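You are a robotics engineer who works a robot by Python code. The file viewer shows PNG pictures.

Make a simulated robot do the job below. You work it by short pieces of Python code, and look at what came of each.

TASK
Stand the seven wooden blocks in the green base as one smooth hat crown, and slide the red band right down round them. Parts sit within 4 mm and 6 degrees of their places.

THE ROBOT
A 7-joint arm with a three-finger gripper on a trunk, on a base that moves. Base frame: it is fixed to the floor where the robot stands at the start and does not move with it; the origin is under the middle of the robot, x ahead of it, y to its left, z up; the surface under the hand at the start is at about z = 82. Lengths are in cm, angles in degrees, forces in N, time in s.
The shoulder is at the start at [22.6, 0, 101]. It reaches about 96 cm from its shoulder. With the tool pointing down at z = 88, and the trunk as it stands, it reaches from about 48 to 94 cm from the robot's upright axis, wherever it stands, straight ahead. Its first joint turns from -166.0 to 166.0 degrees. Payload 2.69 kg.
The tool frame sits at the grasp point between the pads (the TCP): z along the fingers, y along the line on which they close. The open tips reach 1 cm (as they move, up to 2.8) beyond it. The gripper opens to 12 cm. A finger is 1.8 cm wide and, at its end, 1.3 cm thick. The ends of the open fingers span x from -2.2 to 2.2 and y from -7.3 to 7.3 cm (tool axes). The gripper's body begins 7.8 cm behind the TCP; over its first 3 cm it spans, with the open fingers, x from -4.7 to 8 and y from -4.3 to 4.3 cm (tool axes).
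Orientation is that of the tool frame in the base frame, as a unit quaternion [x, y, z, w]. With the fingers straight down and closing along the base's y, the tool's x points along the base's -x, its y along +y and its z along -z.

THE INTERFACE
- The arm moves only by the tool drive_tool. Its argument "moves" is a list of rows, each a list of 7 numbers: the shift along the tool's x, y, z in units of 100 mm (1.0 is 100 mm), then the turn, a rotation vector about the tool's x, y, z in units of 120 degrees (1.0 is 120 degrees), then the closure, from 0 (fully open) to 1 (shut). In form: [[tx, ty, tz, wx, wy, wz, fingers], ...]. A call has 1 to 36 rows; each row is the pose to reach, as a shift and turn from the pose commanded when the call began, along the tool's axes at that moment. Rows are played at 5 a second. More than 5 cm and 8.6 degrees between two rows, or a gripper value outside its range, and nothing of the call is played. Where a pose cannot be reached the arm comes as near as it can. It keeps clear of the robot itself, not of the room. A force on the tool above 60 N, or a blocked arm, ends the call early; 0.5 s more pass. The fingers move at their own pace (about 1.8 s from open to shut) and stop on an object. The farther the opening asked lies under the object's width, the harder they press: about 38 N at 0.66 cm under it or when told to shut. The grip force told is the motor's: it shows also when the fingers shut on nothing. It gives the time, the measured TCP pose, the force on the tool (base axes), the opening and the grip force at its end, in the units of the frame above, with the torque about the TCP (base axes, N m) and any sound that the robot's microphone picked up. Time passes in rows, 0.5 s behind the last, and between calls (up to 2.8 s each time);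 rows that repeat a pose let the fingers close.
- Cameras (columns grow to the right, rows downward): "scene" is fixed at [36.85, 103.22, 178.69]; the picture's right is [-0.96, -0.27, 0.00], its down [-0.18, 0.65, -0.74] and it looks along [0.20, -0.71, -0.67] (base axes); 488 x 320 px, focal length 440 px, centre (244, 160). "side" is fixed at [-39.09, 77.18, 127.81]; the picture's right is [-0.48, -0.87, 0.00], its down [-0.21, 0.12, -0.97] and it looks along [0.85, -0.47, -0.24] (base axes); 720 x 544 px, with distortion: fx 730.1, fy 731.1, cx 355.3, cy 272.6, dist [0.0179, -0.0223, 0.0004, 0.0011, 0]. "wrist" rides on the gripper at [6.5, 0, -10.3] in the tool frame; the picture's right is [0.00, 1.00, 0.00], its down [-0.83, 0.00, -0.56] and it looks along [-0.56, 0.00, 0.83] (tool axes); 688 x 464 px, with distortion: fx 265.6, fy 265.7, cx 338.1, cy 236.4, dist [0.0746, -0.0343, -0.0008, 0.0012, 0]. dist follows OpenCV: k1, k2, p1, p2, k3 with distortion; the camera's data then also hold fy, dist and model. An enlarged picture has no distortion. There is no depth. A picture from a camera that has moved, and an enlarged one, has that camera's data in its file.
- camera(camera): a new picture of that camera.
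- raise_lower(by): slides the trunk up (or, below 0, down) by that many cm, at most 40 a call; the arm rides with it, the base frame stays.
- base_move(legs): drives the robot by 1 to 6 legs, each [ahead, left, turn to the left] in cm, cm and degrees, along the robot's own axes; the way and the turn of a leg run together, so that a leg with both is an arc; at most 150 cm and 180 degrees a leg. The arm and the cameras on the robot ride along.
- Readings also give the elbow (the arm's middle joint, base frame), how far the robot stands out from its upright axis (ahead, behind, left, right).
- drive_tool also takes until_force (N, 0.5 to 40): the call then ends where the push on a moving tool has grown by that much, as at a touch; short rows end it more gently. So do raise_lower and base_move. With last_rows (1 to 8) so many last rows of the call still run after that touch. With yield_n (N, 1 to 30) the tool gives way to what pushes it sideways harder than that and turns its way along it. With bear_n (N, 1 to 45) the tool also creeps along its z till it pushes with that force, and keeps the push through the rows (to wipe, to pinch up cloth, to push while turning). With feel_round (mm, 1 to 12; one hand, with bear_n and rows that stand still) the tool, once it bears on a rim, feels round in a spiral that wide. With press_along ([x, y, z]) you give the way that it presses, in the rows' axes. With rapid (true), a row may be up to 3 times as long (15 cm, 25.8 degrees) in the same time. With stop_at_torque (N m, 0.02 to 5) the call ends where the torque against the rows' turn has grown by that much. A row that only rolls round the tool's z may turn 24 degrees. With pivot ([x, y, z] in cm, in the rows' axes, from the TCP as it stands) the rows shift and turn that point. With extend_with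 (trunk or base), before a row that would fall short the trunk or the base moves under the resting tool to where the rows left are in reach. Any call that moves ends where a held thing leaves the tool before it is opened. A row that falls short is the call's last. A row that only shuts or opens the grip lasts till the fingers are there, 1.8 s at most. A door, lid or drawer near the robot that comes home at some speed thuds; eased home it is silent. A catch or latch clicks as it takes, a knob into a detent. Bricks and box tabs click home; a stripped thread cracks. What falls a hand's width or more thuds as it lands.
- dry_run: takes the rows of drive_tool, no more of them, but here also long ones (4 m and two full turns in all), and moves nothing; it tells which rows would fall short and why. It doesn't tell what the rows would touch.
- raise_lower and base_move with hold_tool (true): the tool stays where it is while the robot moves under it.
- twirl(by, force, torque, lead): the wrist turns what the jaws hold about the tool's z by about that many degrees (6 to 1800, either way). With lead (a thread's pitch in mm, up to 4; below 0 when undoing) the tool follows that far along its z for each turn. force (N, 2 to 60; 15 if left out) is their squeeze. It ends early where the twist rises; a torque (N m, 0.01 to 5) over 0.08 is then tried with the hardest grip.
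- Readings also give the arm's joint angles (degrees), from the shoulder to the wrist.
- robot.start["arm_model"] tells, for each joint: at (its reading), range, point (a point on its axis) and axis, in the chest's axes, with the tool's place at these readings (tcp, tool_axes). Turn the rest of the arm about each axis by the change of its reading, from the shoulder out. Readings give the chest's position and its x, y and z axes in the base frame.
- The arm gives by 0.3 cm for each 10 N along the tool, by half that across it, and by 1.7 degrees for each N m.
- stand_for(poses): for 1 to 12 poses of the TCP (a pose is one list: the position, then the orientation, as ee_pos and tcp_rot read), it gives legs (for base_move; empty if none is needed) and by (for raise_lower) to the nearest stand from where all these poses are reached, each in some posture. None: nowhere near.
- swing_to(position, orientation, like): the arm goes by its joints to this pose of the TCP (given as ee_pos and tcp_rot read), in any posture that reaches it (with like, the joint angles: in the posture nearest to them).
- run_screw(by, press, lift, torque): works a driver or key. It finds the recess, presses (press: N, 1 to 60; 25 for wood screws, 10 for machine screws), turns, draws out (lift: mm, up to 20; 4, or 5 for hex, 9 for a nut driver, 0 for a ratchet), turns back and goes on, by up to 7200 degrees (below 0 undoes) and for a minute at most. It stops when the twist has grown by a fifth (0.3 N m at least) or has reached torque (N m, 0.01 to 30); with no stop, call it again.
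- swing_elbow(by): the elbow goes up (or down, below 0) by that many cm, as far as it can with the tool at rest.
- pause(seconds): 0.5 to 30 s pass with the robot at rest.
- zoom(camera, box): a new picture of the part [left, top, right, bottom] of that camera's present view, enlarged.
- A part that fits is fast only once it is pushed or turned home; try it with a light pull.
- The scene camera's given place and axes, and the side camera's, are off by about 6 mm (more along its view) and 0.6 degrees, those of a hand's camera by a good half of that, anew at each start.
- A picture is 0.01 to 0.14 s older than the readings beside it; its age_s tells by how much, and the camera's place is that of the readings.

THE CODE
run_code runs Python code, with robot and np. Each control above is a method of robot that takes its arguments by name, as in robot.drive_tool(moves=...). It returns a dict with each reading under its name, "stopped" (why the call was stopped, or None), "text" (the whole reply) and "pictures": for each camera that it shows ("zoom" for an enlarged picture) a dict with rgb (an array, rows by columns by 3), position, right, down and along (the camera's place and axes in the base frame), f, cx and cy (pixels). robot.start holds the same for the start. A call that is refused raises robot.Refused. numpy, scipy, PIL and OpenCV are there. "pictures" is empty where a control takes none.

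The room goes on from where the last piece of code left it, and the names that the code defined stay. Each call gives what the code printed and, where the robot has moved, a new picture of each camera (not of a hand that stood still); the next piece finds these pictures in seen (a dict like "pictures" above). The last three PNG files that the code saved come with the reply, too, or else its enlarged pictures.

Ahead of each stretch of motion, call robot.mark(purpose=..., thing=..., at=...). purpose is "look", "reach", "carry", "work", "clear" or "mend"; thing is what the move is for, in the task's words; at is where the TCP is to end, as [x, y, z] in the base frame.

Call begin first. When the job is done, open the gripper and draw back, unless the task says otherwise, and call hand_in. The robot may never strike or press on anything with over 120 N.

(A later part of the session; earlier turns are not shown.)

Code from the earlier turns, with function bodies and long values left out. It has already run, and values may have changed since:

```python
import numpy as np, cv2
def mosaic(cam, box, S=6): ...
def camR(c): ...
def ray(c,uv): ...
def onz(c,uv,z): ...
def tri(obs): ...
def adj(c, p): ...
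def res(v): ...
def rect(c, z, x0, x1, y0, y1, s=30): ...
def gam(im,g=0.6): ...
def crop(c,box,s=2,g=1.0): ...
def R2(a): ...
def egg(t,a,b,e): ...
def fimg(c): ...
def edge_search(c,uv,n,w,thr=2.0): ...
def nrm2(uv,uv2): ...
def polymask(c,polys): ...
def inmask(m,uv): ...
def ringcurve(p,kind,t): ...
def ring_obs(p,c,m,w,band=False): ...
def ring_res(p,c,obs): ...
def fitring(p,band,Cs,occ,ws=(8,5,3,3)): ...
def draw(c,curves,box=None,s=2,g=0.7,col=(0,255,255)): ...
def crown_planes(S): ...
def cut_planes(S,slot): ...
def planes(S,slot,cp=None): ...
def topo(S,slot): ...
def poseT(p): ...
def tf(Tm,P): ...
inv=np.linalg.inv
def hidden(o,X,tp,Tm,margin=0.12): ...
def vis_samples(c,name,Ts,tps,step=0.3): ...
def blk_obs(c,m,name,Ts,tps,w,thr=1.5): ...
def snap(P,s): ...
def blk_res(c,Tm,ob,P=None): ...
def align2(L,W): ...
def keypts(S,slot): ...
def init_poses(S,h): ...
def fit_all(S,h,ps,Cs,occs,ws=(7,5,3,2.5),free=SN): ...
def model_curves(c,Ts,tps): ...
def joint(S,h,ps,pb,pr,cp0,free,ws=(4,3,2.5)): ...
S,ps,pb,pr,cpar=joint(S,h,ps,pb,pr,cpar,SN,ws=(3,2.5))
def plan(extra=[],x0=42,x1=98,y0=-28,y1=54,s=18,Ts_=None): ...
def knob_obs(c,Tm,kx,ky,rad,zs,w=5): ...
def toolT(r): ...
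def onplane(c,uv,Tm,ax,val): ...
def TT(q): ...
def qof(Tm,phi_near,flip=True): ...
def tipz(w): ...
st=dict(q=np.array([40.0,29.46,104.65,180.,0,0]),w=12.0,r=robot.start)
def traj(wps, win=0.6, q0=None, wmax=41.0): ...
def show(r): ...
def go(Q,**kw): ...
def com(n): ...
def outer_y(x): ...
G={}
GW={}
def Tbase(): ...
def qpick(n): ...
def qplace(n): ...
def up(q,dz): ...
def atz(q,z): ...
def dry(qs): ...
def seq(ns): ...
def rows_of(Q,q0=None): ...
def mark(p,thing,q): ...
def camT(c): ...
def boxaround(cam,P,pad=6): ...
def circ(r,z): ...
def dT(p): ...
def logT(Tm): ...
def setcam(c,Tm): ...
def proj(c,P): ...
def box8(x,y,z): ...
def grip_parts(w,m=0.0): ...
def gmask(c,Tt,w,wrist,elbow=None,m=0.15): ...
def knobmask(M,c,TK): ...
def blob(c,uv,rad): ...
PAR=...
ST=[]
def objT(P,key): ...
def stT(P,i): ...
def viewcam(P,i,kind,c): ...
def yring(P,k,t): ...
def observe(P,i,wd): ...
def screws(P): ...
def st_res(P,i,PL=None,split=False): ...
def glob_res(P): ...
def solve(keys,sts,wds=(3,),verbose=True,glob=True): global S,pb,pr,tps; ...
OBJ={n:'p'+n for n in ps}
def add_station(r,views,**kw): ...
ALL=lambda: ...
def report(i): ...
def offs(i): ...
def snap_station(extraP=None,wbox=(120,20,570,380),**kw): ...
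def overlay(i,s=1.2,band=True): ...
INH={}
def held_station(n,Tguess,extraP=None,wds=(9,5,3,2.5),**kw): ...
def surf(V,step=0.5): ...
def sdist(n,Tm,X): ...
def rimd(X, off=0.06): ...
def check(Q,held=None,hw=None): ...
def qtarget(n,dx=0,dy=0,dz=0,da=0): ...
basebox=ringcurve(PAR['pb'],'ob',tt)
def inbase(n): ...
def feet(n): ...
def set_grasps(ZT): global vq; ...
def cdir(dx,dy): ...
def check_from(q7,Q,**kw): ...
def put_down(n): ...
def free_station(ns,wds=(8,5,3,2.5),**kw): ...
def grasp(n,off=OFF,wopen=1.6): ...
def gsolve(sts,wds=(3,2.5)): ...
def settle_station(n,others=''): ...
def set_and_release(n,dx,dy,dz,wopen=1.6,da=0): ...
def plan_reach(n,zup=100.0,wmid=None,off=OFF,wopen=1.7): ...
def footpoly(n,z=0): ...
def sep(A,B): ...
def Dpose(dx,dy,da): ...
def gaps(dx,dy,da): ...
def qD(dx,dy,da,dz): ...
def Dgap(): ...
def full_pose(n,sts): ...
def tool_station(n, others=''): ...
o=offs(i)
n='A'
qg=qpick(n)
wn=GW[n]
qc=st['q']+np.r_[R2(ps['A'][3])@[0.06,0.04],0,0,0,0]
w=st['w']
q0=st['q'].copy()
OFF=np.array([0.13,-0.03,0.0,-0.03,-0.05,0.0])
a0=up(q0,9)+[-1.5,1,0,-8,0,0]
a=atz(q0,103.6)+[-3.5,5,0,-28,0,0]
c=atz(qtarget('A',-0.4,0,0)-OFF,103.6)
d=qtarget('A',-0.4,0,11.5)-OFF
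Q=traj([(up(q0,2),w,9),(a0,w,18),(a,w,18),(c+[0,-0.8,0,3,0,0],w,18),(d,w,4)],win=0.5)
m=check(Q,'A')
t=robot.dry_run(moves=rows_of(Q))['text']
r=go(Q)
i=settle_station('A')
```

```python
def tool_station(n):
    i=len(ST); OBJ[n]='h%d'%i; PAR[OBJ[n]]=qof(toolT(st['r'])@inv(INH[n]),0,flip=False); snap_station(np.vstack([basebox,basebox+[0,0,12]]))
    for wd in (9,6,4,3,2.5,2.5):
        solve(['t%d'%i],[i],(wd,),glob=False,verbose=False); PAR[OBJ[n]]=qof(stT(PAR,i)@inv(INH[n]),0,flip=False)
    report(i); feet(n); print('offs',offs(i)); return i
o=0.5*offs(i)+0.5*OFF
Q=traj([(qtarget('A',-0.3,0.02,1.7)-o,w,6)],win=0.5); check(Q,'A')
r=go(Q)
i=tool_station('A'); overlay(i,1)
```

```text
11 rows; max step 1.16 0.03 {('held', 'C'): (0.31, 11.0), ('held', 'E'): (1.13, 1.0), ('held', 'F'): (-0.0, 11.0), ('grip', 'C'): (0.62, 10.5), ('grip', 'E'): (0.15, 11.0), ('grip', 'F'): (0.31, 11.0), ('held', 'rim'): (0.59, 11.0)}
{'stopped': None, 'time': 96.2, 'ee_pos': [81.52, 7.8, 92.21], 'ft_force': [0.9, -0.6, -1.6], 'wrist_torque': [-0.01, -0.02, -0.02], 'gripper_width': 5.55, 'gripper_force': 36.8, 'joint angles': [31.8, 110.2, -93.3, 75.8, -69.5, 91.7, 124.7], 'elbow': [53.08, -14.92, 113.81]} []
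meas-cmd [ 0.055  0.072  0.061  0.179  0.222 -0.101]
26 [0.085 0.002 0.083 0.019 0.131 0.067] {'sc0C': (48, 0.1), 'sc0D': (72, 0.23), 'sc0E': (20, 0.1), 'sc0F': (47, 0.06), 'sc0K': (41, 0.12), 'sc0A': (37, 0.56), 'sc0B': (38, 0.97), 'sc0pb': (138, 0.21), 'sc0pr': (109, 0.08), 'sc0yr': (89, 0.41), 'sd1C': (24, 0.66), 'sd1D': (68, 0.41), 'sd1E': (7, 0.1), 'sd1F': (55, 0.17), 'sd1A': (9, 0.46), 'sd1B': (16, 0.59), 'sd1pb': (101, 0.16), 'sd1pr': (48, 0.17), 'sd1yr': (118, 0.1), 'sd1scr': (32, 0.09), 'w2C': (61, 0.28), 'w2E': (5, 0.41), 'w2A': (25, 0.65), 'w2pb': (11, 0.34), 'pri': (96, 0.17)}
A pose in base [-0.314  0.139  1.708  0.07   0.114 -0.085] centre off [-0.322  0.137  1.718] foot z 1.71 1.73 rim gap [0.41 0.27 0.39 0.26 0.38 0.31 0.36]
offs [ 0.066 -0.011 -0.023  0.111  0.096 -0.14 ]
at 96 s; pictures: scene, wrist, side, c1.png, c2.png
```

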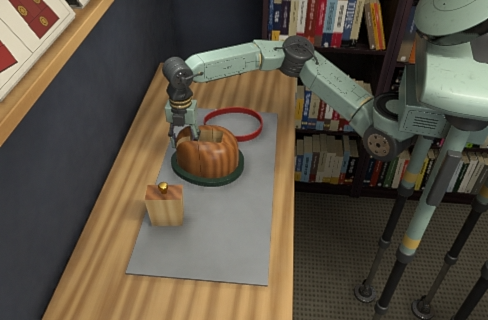

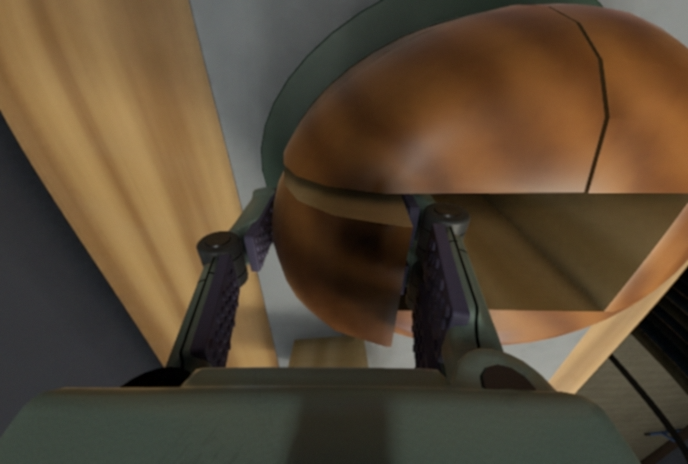

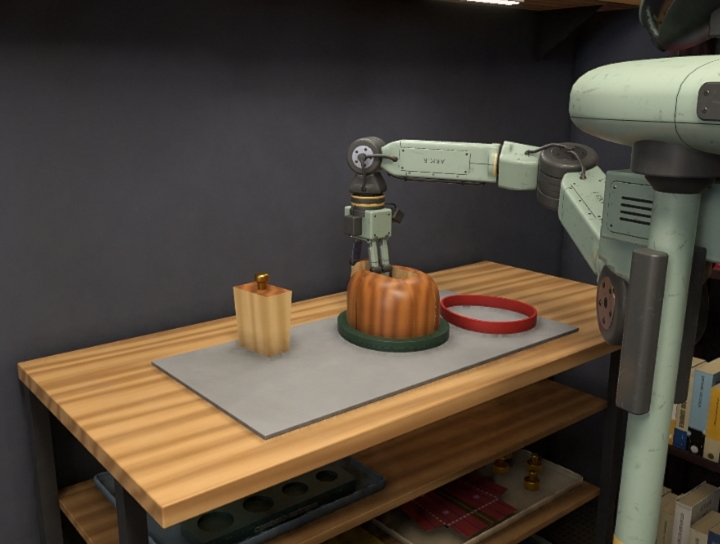

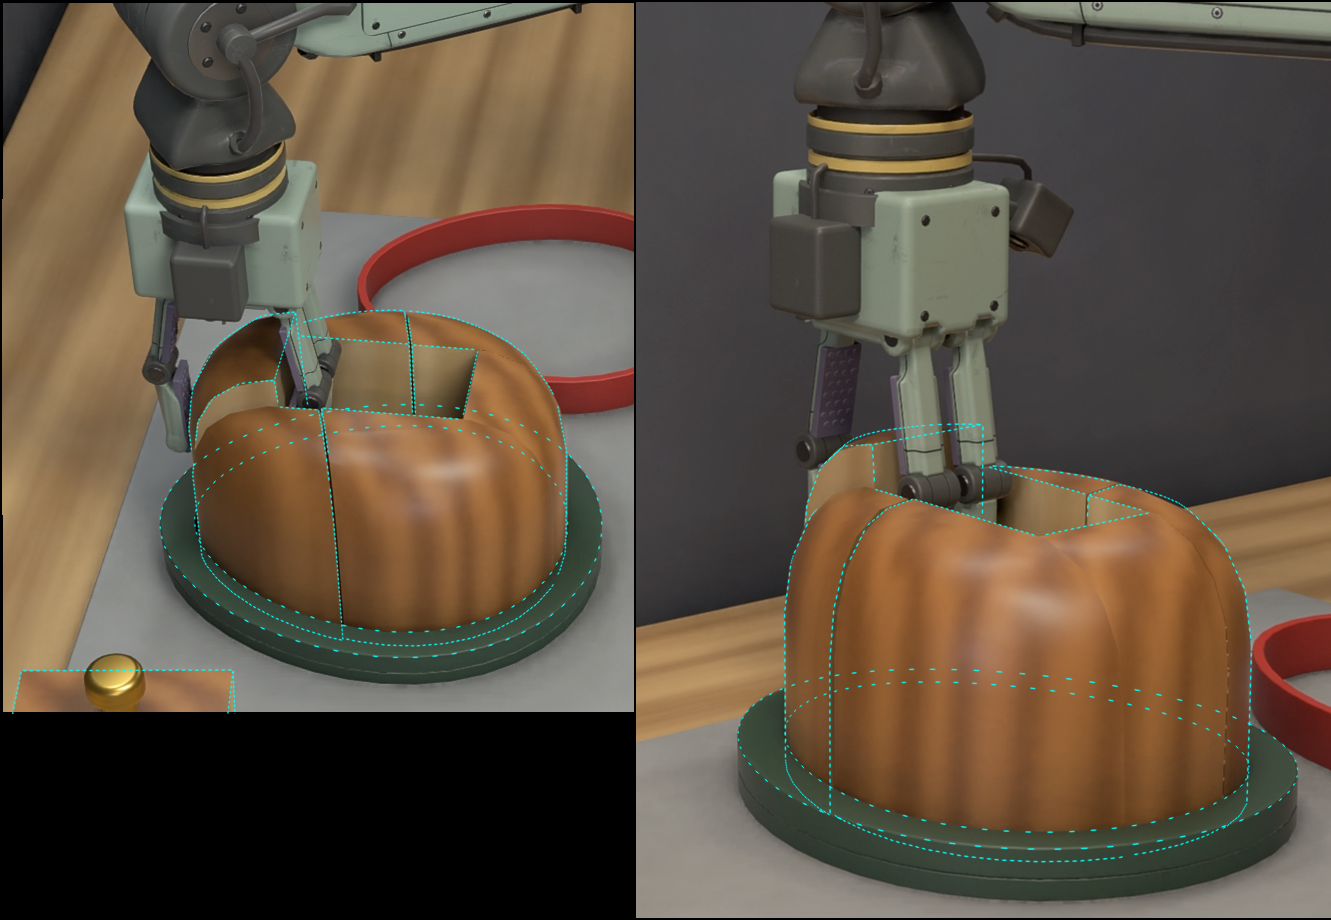

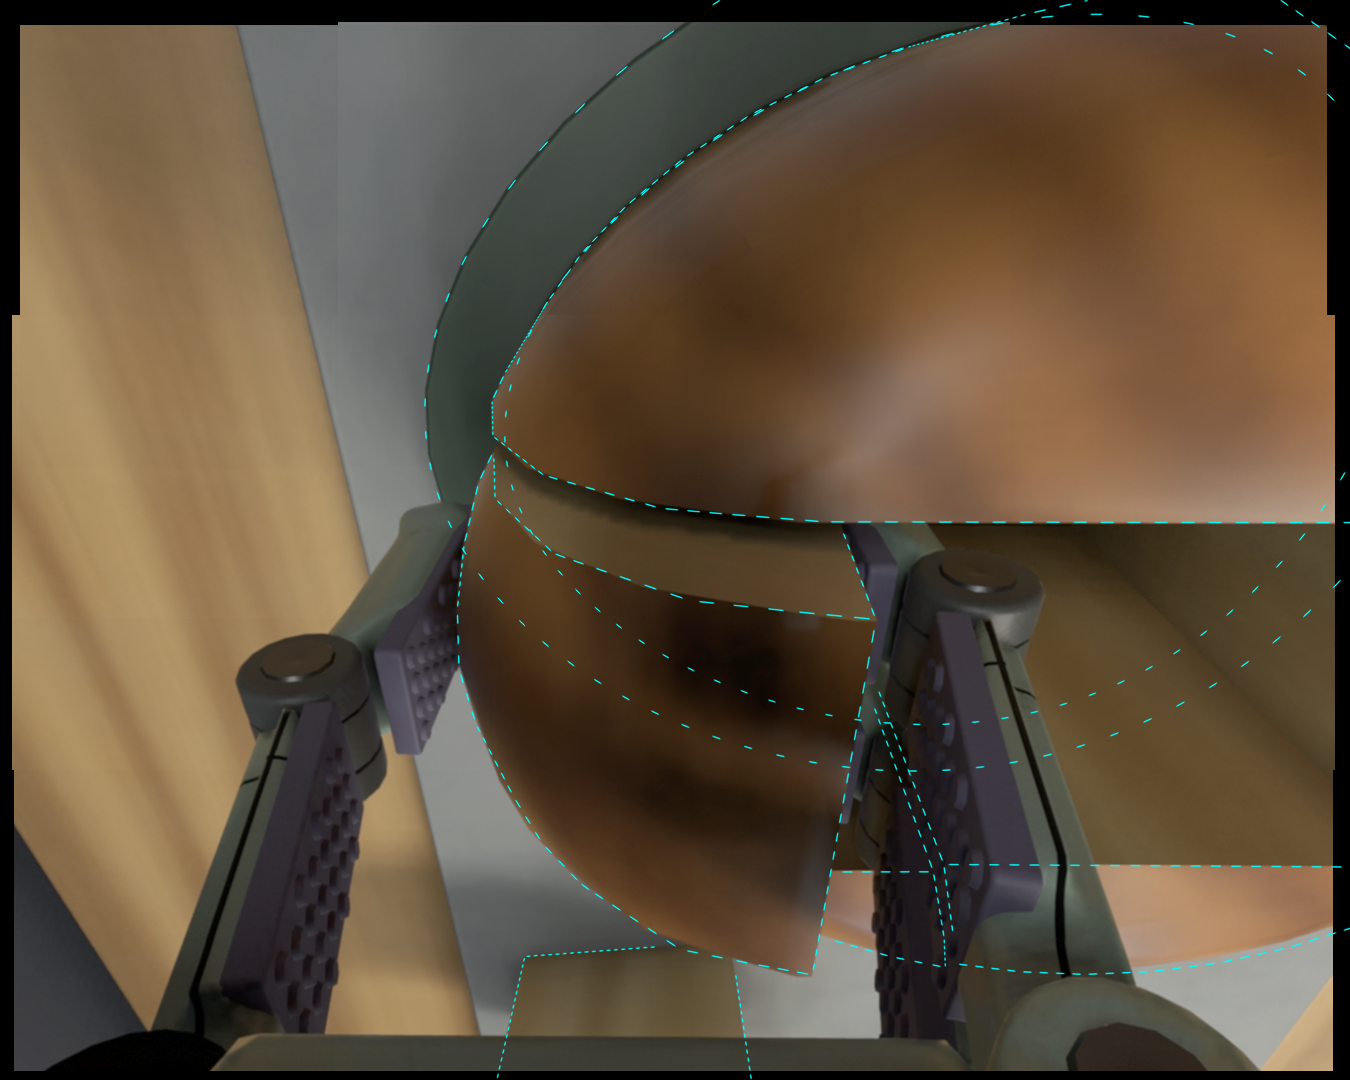

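```python
o=offs(i); o[3:]*=0.5
Q=traj([(qtarget('A',-0.3,0.0,0.8)-o,w,2),(qtarget('A',-0.07,0.0,0.4)-o,w,1.2),(qtarget('A',-0.07,0.0,0.08)-o,w,1.2)],win=0.3)
r=go(Q,until_force=10)
i=tool_station('A'); overlay(i,1)
```

```text
{'stopped': None, 'time': 98.1, 'ee_pos': [81.84, 7.7, 90.51], 'ft_force': [-2.3, -0.1, -0.6], 'wrist_torque': [-0.03, 0.12, 0.01], 'gripper_width': 5.55, 'gripper_force': 36.4, 'joint angles': [31.5, 108.8, -94.3, 75.7, -70.3, 90.6, 124.5], 'elbow': [53.55, -14.62, 112.48]} []
meas-cmd [ 0.102  0.062 -0.     0.193  0.213 -0.021]
27 [ 0.116 -0.03   0.04  -0.008  0.018 -0.098] {'sc0C': (52, 0.17), 'sc0D': (72, 0.21), 'sc0E': (20, 0.09), 'sc0F': (57, 0.12), 'sc0K': (41, 0.12), 'sc0A': (14, 0.63), 'sc0B': (39, 0.96), 'sc0pb': (136, 0.22), 'sc0pr': (109, 0.08), 'sc0yr': (89, 0.34), 'sd1C': (28, 0.56), 'sd1D': (69, 0.37), 'sd1E': (6, 0.39), 'sd1F': (50, 0.18), 'sd1B': (17, 0.63), 'sd1pb': (101, 0.16), 'sd1pr': (48, 0.18), 'sd1yr': (119, 0.1), 'sd1scr': (32, 0.16), 'w2C': (7, 0.38), 'w2A': (10, 0.56), 'w2pb': (9, 0.38), 'pri': (96, 0.14)}
A pose in base [ 0.003 -0.06   0.065  0.235  0.153  0.029] centre off [ 0.005 -0.046  0.062] foot z 0.05 0.07 rim gap [0.05 0.08 0.03 0.06 0.03 0.05 0.05]
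offs [ 0.149 -0.048 -0.041  0.291  0.194 -0.016]
at 98 s; pictures: scene, wrist, side, c1.png, c2.png
```

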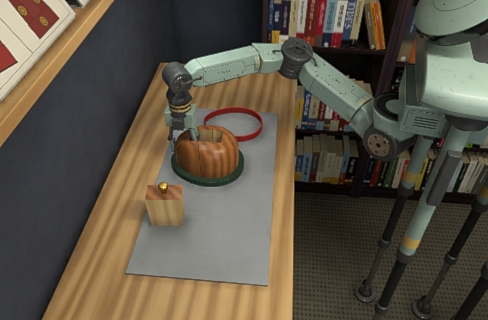

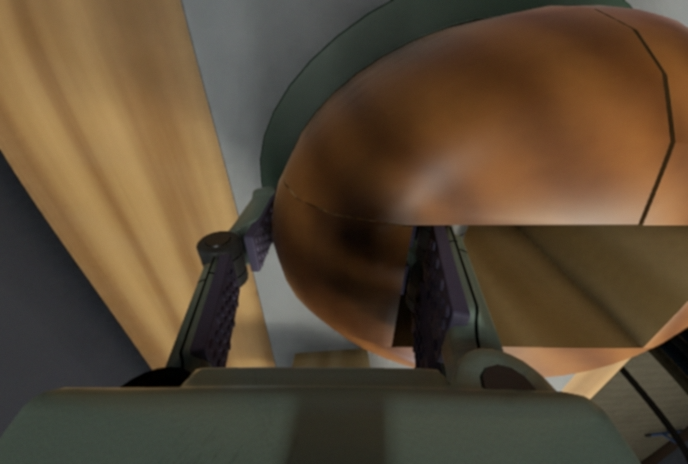

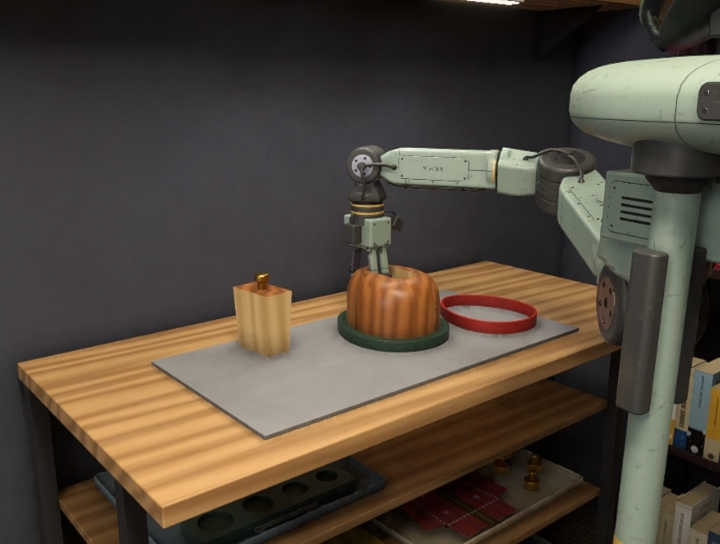

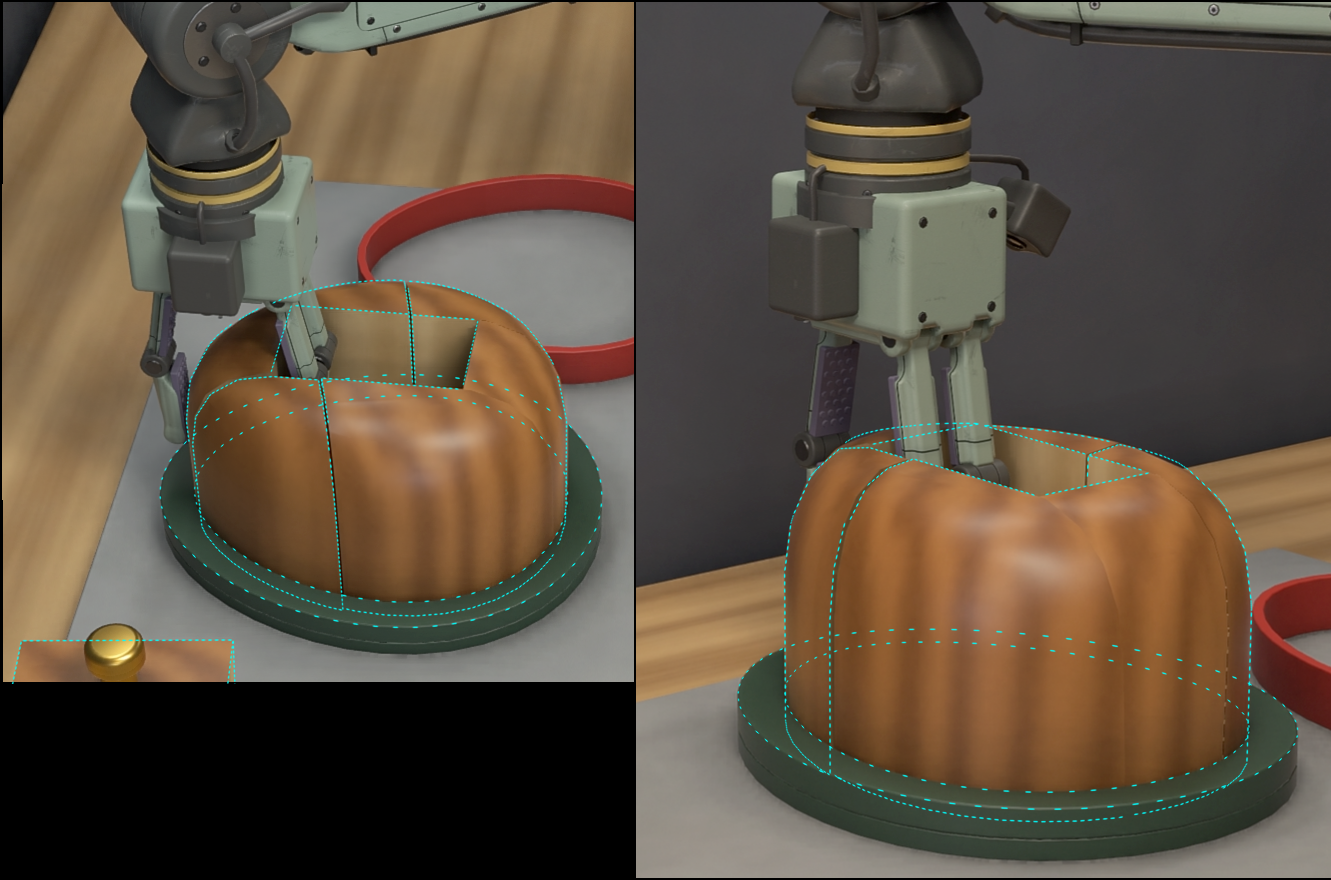

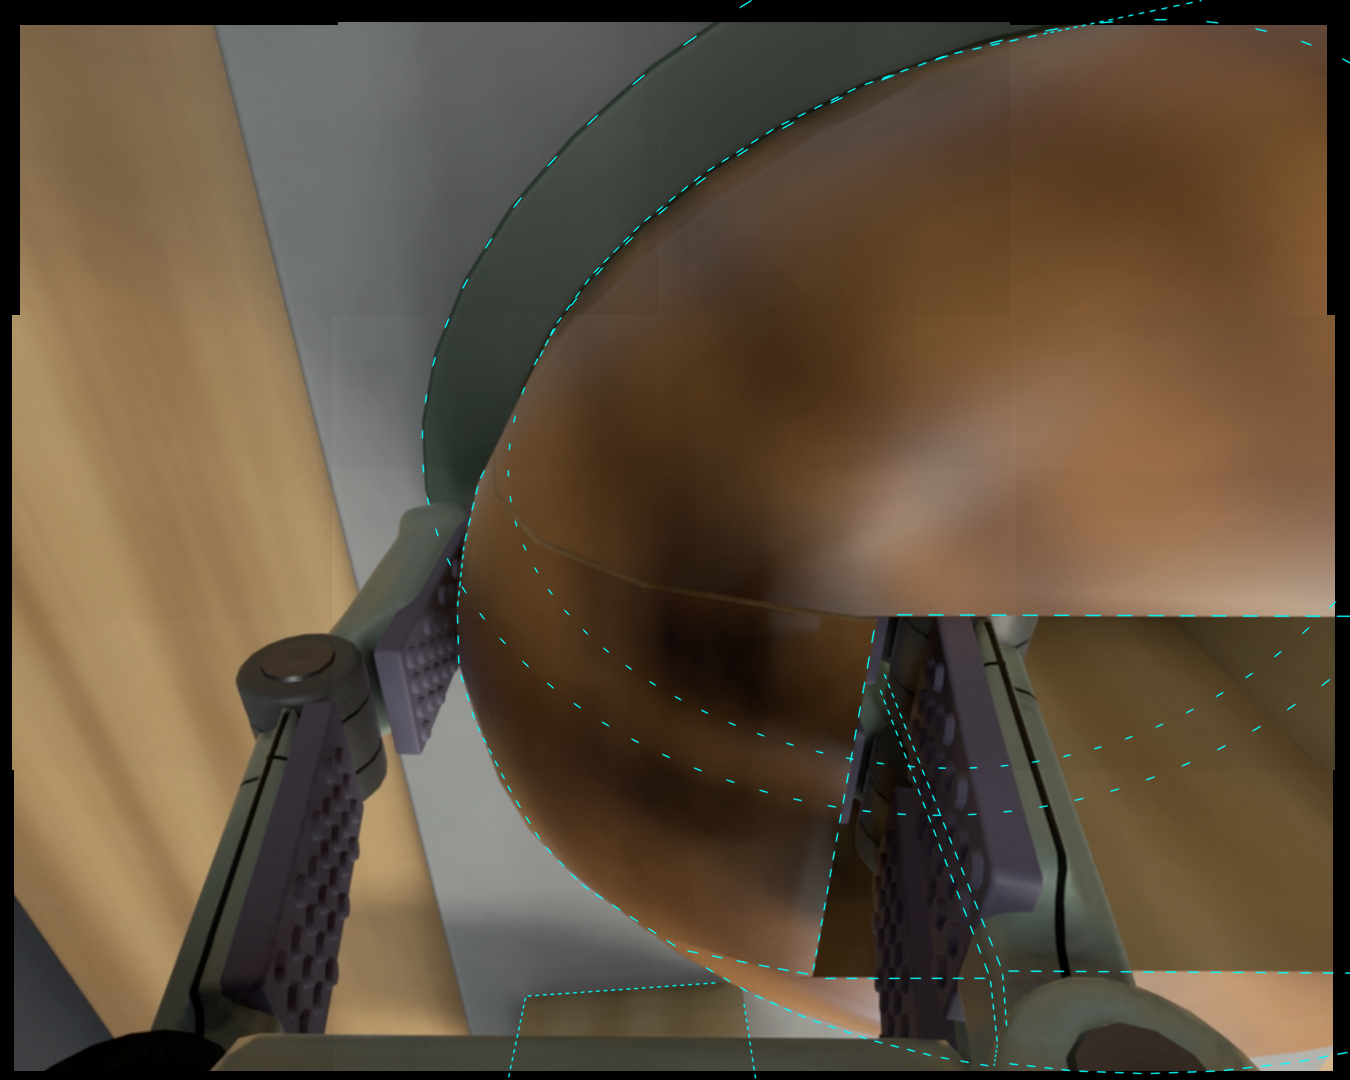

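```python
r=set_and_release('A',-0.03,0.0,-0.06,wopen=1.5); put_down('A')
n='K'; GW['K']=wn=2.55; G['K']=np.array([(S['xf']-S['xb'])/2,0,S['H']+0.45+tipz(2.55),0,0,0])
qg=qpick(n); qc=qg-np.array([0.05,0.0,0.0,0,0,0])
a=atz(st['q'],101.5); a[4:]=0
Q=traj([(a,st['w'],10),(atz(qc,101.5)+[0,-1,0,-4,0,0],5.5,22),(qc,4.6,7)],win=0.5); m=check(Q); assert m>0.1
for k in range(3,len(Q),3): check_from(Q[k-1],Q[k:k+3])
Q=np.vstack([Q]+[np.r_[qc,x] for x in (wn+0.9,wn+0.3,wn-0.4,wn-1.1,wn-1.1)])
t=robot.dry_run(moves=rows_of(Q))['text']; print(t); assert t.startswith('every')
mark('reach','K',qg); r=go(Q)
i=held_station('K',poseT(ps['K']),np.vstack([basebox,basebox+[0,0,12]])); overlay(i,1)
```

```text
{'stopped': None, 'time': 99.8, 'ee_pos': [81.86, 7.65, 90.49], 'ft_force': [0.0, -0.6, 0.0], 'wrist_torque': [0.03, -0.03, 0.02], 'gripper_width': 7.02, 'gripper_force': 0.1, 'joint angles': [31.5, 108.8, -94.3, 75.6, -70.3, 90.6, 124.3], 'elbow': [54.09, -14.72, 112.49]} [('mean force', [-0.21, 0.36, -0.41])]
meas-cmd [0.151 0.017 0.04  0.119 0.288 0.066]
23 rows; max step 1.97 8.1 {('grip', 'C'): (0.45, 0.5), ('grip', 'E'): (0.23, 0.5), ('grip', 'F'): (0.39, 0.5), ('grip', 'A'): (0.56, 2.0), ('grip', 'K'): (0.48, 23.0)}
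3 rows; max step 1.97 0.33 {('grip', 'C'): (0.61, 0.5), ('grip', 'E'): (0.38, 0.5), ('grip', 'F'): (0.54, 0.5), ('grip', 'A'): (1.12, 0.5)}
3 rows; max step 1.95 8.05 {}
3 rows; max step 1.96 8.1 {}
3 rows; max step 1.96 8.1 {('grip', 'K'): (2.3, 3.0)}
3 rows; max step 1.96 8.1 {('grip', 'K'): (2.04, 3.0)}
3 rows; max step 1.3 4.42 {('grip', 'K'): (0.68, 1.5)}
2 rows; max step 0.81 0.71 {('grip', 'K'): (0.48, 2.0)}
every row is in reach
{'stopped': None, 'time': 106.6, 'ee_pos': [78.03, 31.01, 97.14], 'ft_force': [-0.4, -0.4, -0.1], 'wrist_torque': [0.01, 0.01, 0.04], 'gripper_width': 2.46, 'gripper_force': 35.7, 'joint angles': [0.9, 108.6, -88.4, 57.1, -74.7, 101.3, 41.7], 'elbow': [56.39, 2.89, 112.54]} [('mean force', [-0.06, -0.04, 0.01])]
meas-cmd [-0.082 -0.021  0.121 -0.212  0.097  0.13 ]
28 [ 0.165 -0.004  0.108  0.096 -0.105 -0.149] {'sc0C': (19, 0.05), 'sc0D': (53, 0.23), 'sc0E': (36, 0.08), 'sc0F': (64, 0.11), 'sc0K': (160, 0.16), 'sc0A': (9, 0.27), 'sc0B': (42, 0.97), 'sc0pb': (123, 0.21), 'sc0pr': (17, 0.11), 'sc0yr': (89, 0.16), 'sc0scr': (32, 0.18), 'sd1C': (36, 0.69), 'sd1D': (68, 0.44), 'sd1E': (38, 0.26), 'sd1F': (81, 0.22), 'sd1K': (159, 0.07), 'sd1A': (31, 0.65), 'sd1B': (16, 0.69), 'sd1pb': (100, 0.16), 'sd1pr': (48, 0.17), 'sd1yr': (121, 0.09), 'sd1scr': (32, 0.15), 'w2F': (32, 0.1), 'w2K': (108, 0.08), 'w2pb': (51, 0.12), 'pri': (96, 0.21)}
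block [78.351 31.101 82.654 16.504  0.046  0.011] tool in block [-0.169  0.019 14.378 -0.143  0.179  0.203] planned [-0.204  0.    14.368  0.     0.     0.   ]
at 107 s; pictures: scene, wrist, side, c2.png
```

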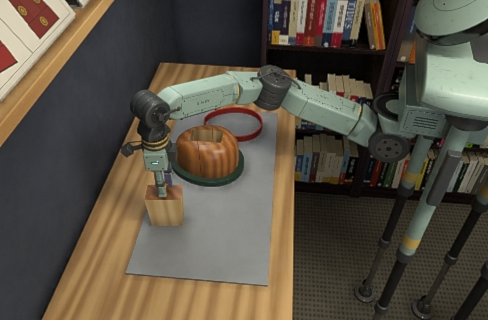

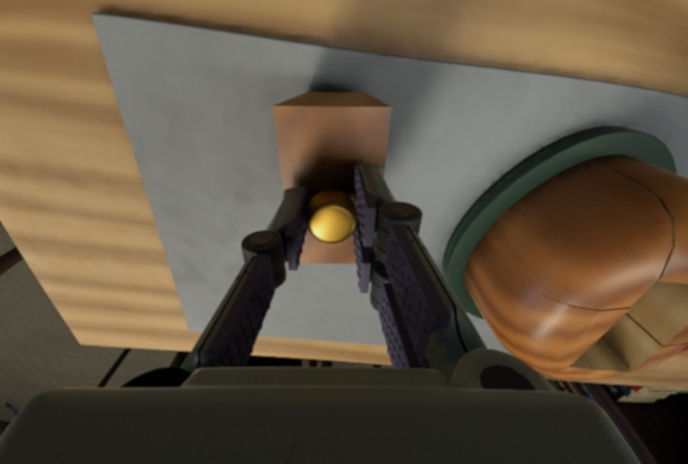

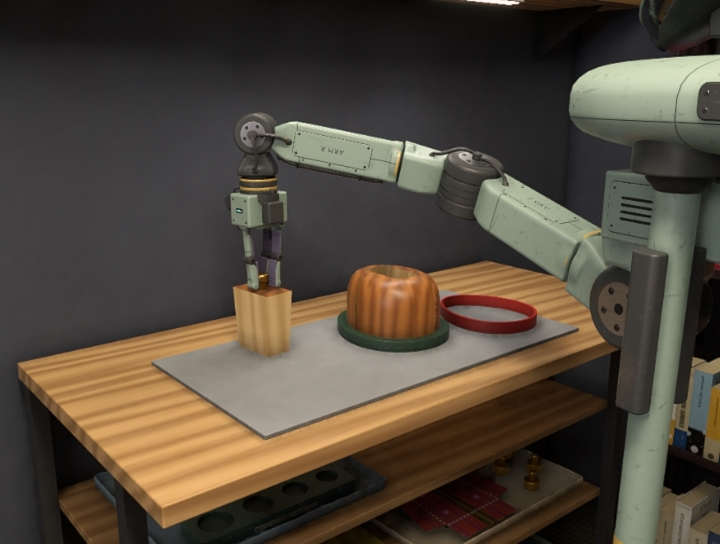

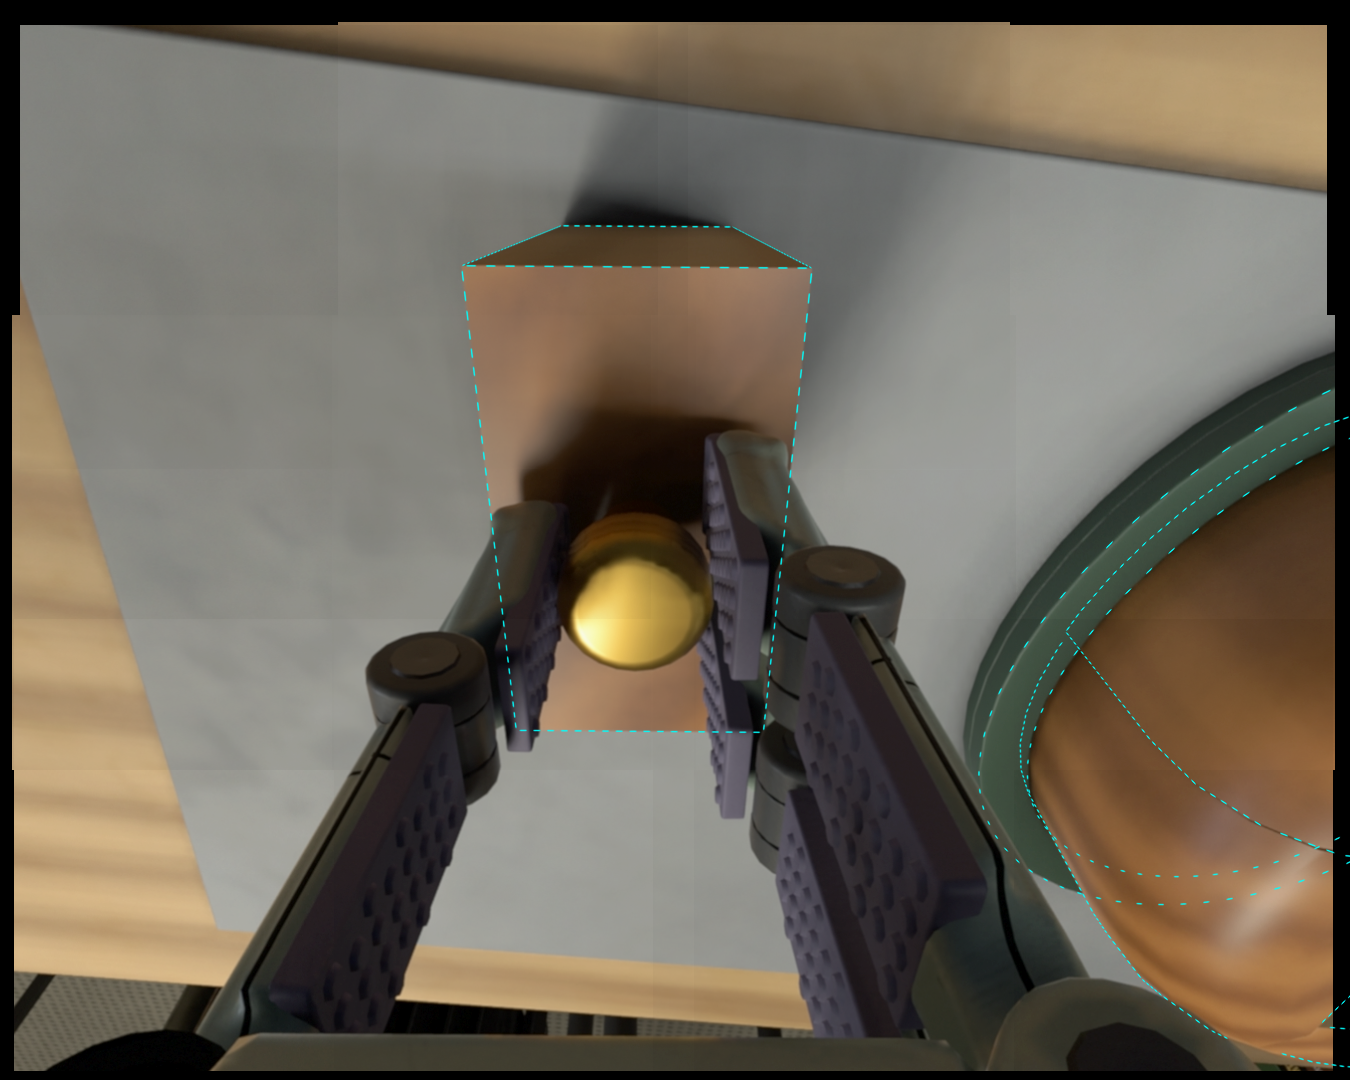

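```python
w=st['w']; q0=st['q'].copy()
def planK():
    q0=st['q']; c=qtarget('K',0,-0.03,12.8)-OFF; d=qtarget('K',0,-0.03,11.7)-OFF
    a=np.array([75.5,20,c[2],13.5,0,0])
    return traj([(a,w,17),(c+[0,0.6,0,0,0,0],w,17),(d,w,3)],win=0.6)
Q=planK(); print(robot.dry_run(moves=rows_of(Q))['text'])
mark('carry','K',qtarget('K'))
r=go(traj([(up(st['q'],2.5),w,8)]))
i=held_station('K',toolT(r)@inv(INH['K']),wds=(14,9,5,3,2.5))
```

```text
every row is in reach
{'stopped': None, 'time': 107.9, 'ee_pos': [78.22, 30.87, 99.56], 'ft_force': [0.0, 0.0, -3.5], 'wrist_torque': [-0.02, -0.02, 0.02], 'gripper_width': 2.46, 'gripper_force': 35.6, 'joint angles': [-0.7, 110.5, -87.9, 53.3, -74.2, 103.7, 40.2], 'elbow': [56.29, 3.93, 113.78]} []
meas-cmd [ 0.108 -0.161  0.041 -0.212  0.308  0.275]
29 [ 0.127 -0.153 -0.078 -0.134 -0.034 -0.032] {'sc0F': (29, 0.49), 'sc0K': (224, 0.14), 'sc0A': (20, 0.29), 'sc0pb': (34, 0.23), 'sc0yr': (89, 0.17), 'sc0scr': (32, 0.14), 'sd1K': (143, 0.08), 'sd1yr': (122, 0.13), 'sd1scr': (32, 0.13), 'w2E': (9, 0.18), 'w2F': (37, 0.18), 'w2K': (138, 0.09), 'w2pb': (60, 0.14), 'pri': (96, 0.27)}
block [78.461 31.095 85.262 16.412  0.055  0.023] tool in block [-0.169  0.019 14.377 -0.168  0.181  0.205] planned [-0.204  0.    14.368  0.     0.     0.   ]
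at 108 s; pictures: scene, wrist, side, 775_zoom.png, 776_zoom.png, 777_zoom.png
```

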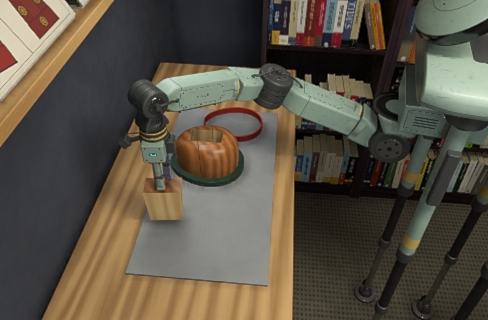

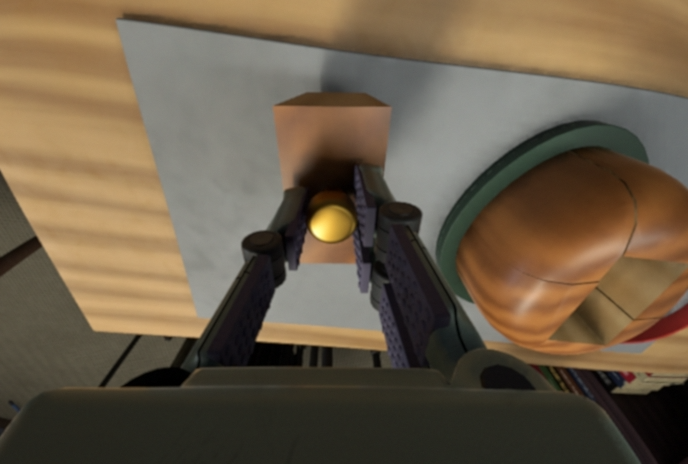

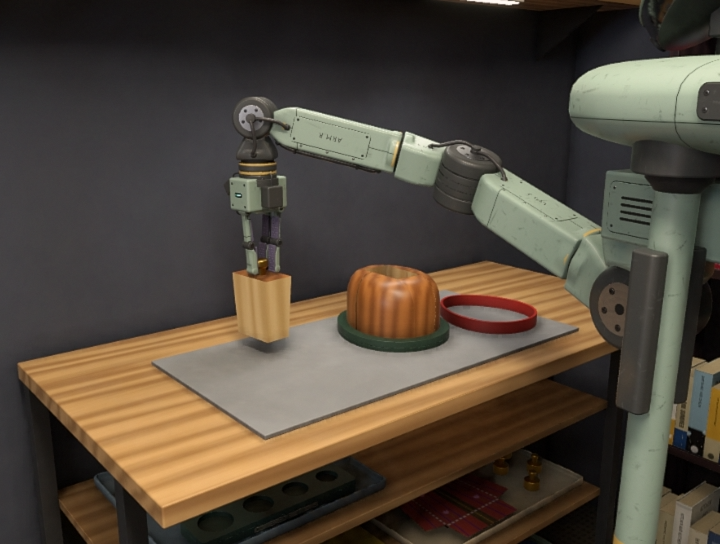

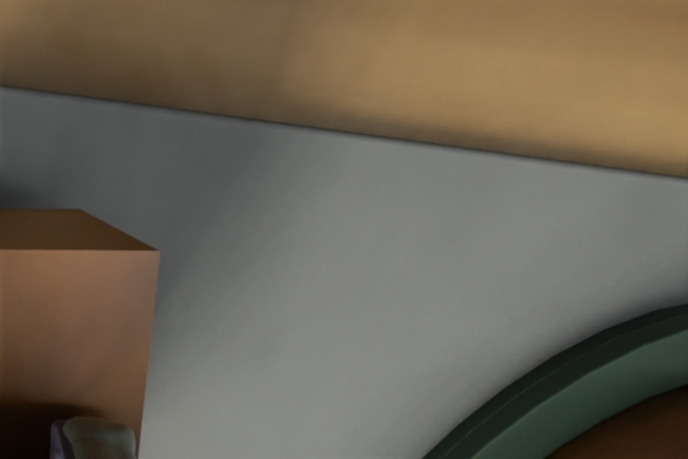

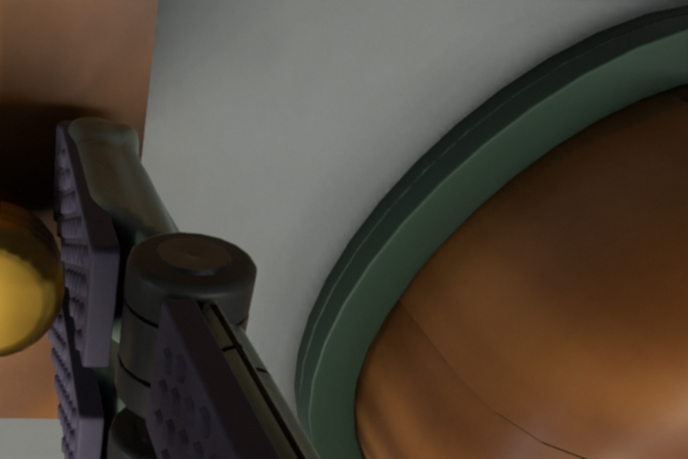

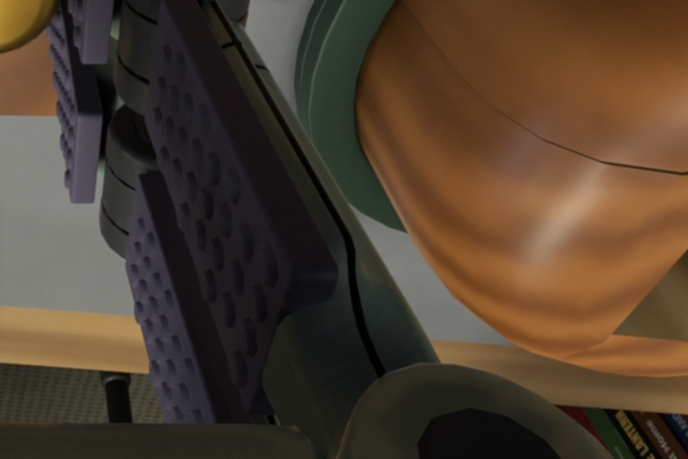

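```python
Q=planK(); m=check(Q,'K'); assert m>0.4 and check(Q[:-3],'K')>1.3
t=robot.dry_run(moves=rows_of(Q))['text']; print(t); assert t.startswith('every')
r=go(Q)
i=settle_station('K'); overlay(i,1)
```

```text
14 rows; max step 3.28 1.04 {('held', 'E'): (0.68, 14.0), ('held', 'F'): (0.68, 14.0), ('held', 'A'): (0.78, 13.0), ('held', 'B'): (0.68, 14.0), ('held', 'C'): (0.68, 14.0), ('held', 'D'): (0.68, 14.0)}
11 rows; max step 3.28 1.04 {('held', 'E'): (1.36, 11.0), ('held', 'F'): (1.36, 11.0), ('held', 'A'): (1.36, 11.0), ('held', 'B'): (1.35, 11.0), ('held', 'C'): (1.36, 11.0), ('held', 'D'): (1.35, 11.0)}
every row is in reach
{'stopped': None, 'time': 111.1, 'ee_pos': [74.64, 6.53, 109.45], 'ft_force': [0.0, 0.3, -3.4], 'wrist_torque': [-0.03, -0.02, -0.02], 'gripper_width': 2.46, 'gripper_force': 35.8, 'joint angles': [35.5, 117.2, -73.2, 74.4, -65.9, 111.8, 38.3], 'elbow': [50.03, -15.61, 118.22]} []
meas-cmd [ 0.032  0.028 -0.085  0.058  0.12   0.138]
30 [ 0.1   -0.022 -0.05  -0.037 -0.019  0.026] {'sc0D': (28, 0.3), 'sc0E': (36, 0.09), 'sc0F': (77, 0.12), 'sc0K': (218, 0.12), 'sc0A': (41, 0.49), 'sc0B': (35, 0.94), 'sc0pb': (137, 0.23), 'sc0pr': (59, 0.08), 'sc0yr': (90, 0.27), 'sc0scr': (32, 0.17), 'sd1D': (50, 0.32), 'sd1E': (39, 0.11), 'sd1F': (82, 0.2), 'sd1K': (226, 0.14), 'sd1A': (4, 0.34), 'sd1B': (17, 0.74), 'sd1pb': (100, 0.17), 'sd1pr': (48, 0.17), 'sd1yr': (122, 0.19), 'sd1scr': (32, 0.24), 'w2C': (58, 0.13), 'w2D': (15, 0.99), 'w2E': (21, 0.38), 'w2F': (61, 0.4), 'w2K': (135, 0.1), 'w2A': (30, 0.63), 'w2pb': (51, 0.14), 'w2pr': (219, 0.15), 'pri': (96, 0.08)}
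in hand [-0.172  0.018 14.38  -0.147  0.149  0.2  ] offs [ 0.127  0.066 -0.035  0.032  0.08   0.151]
K pose in base [-0.017  0.113 11.661  0.041  0.185  0.133] centre off [-0.004  0.094 11.662] foot z 11.64 11.68 rim gap []
at 111 s; pictures: scene, wrist, side, c1.png, c2.png
```

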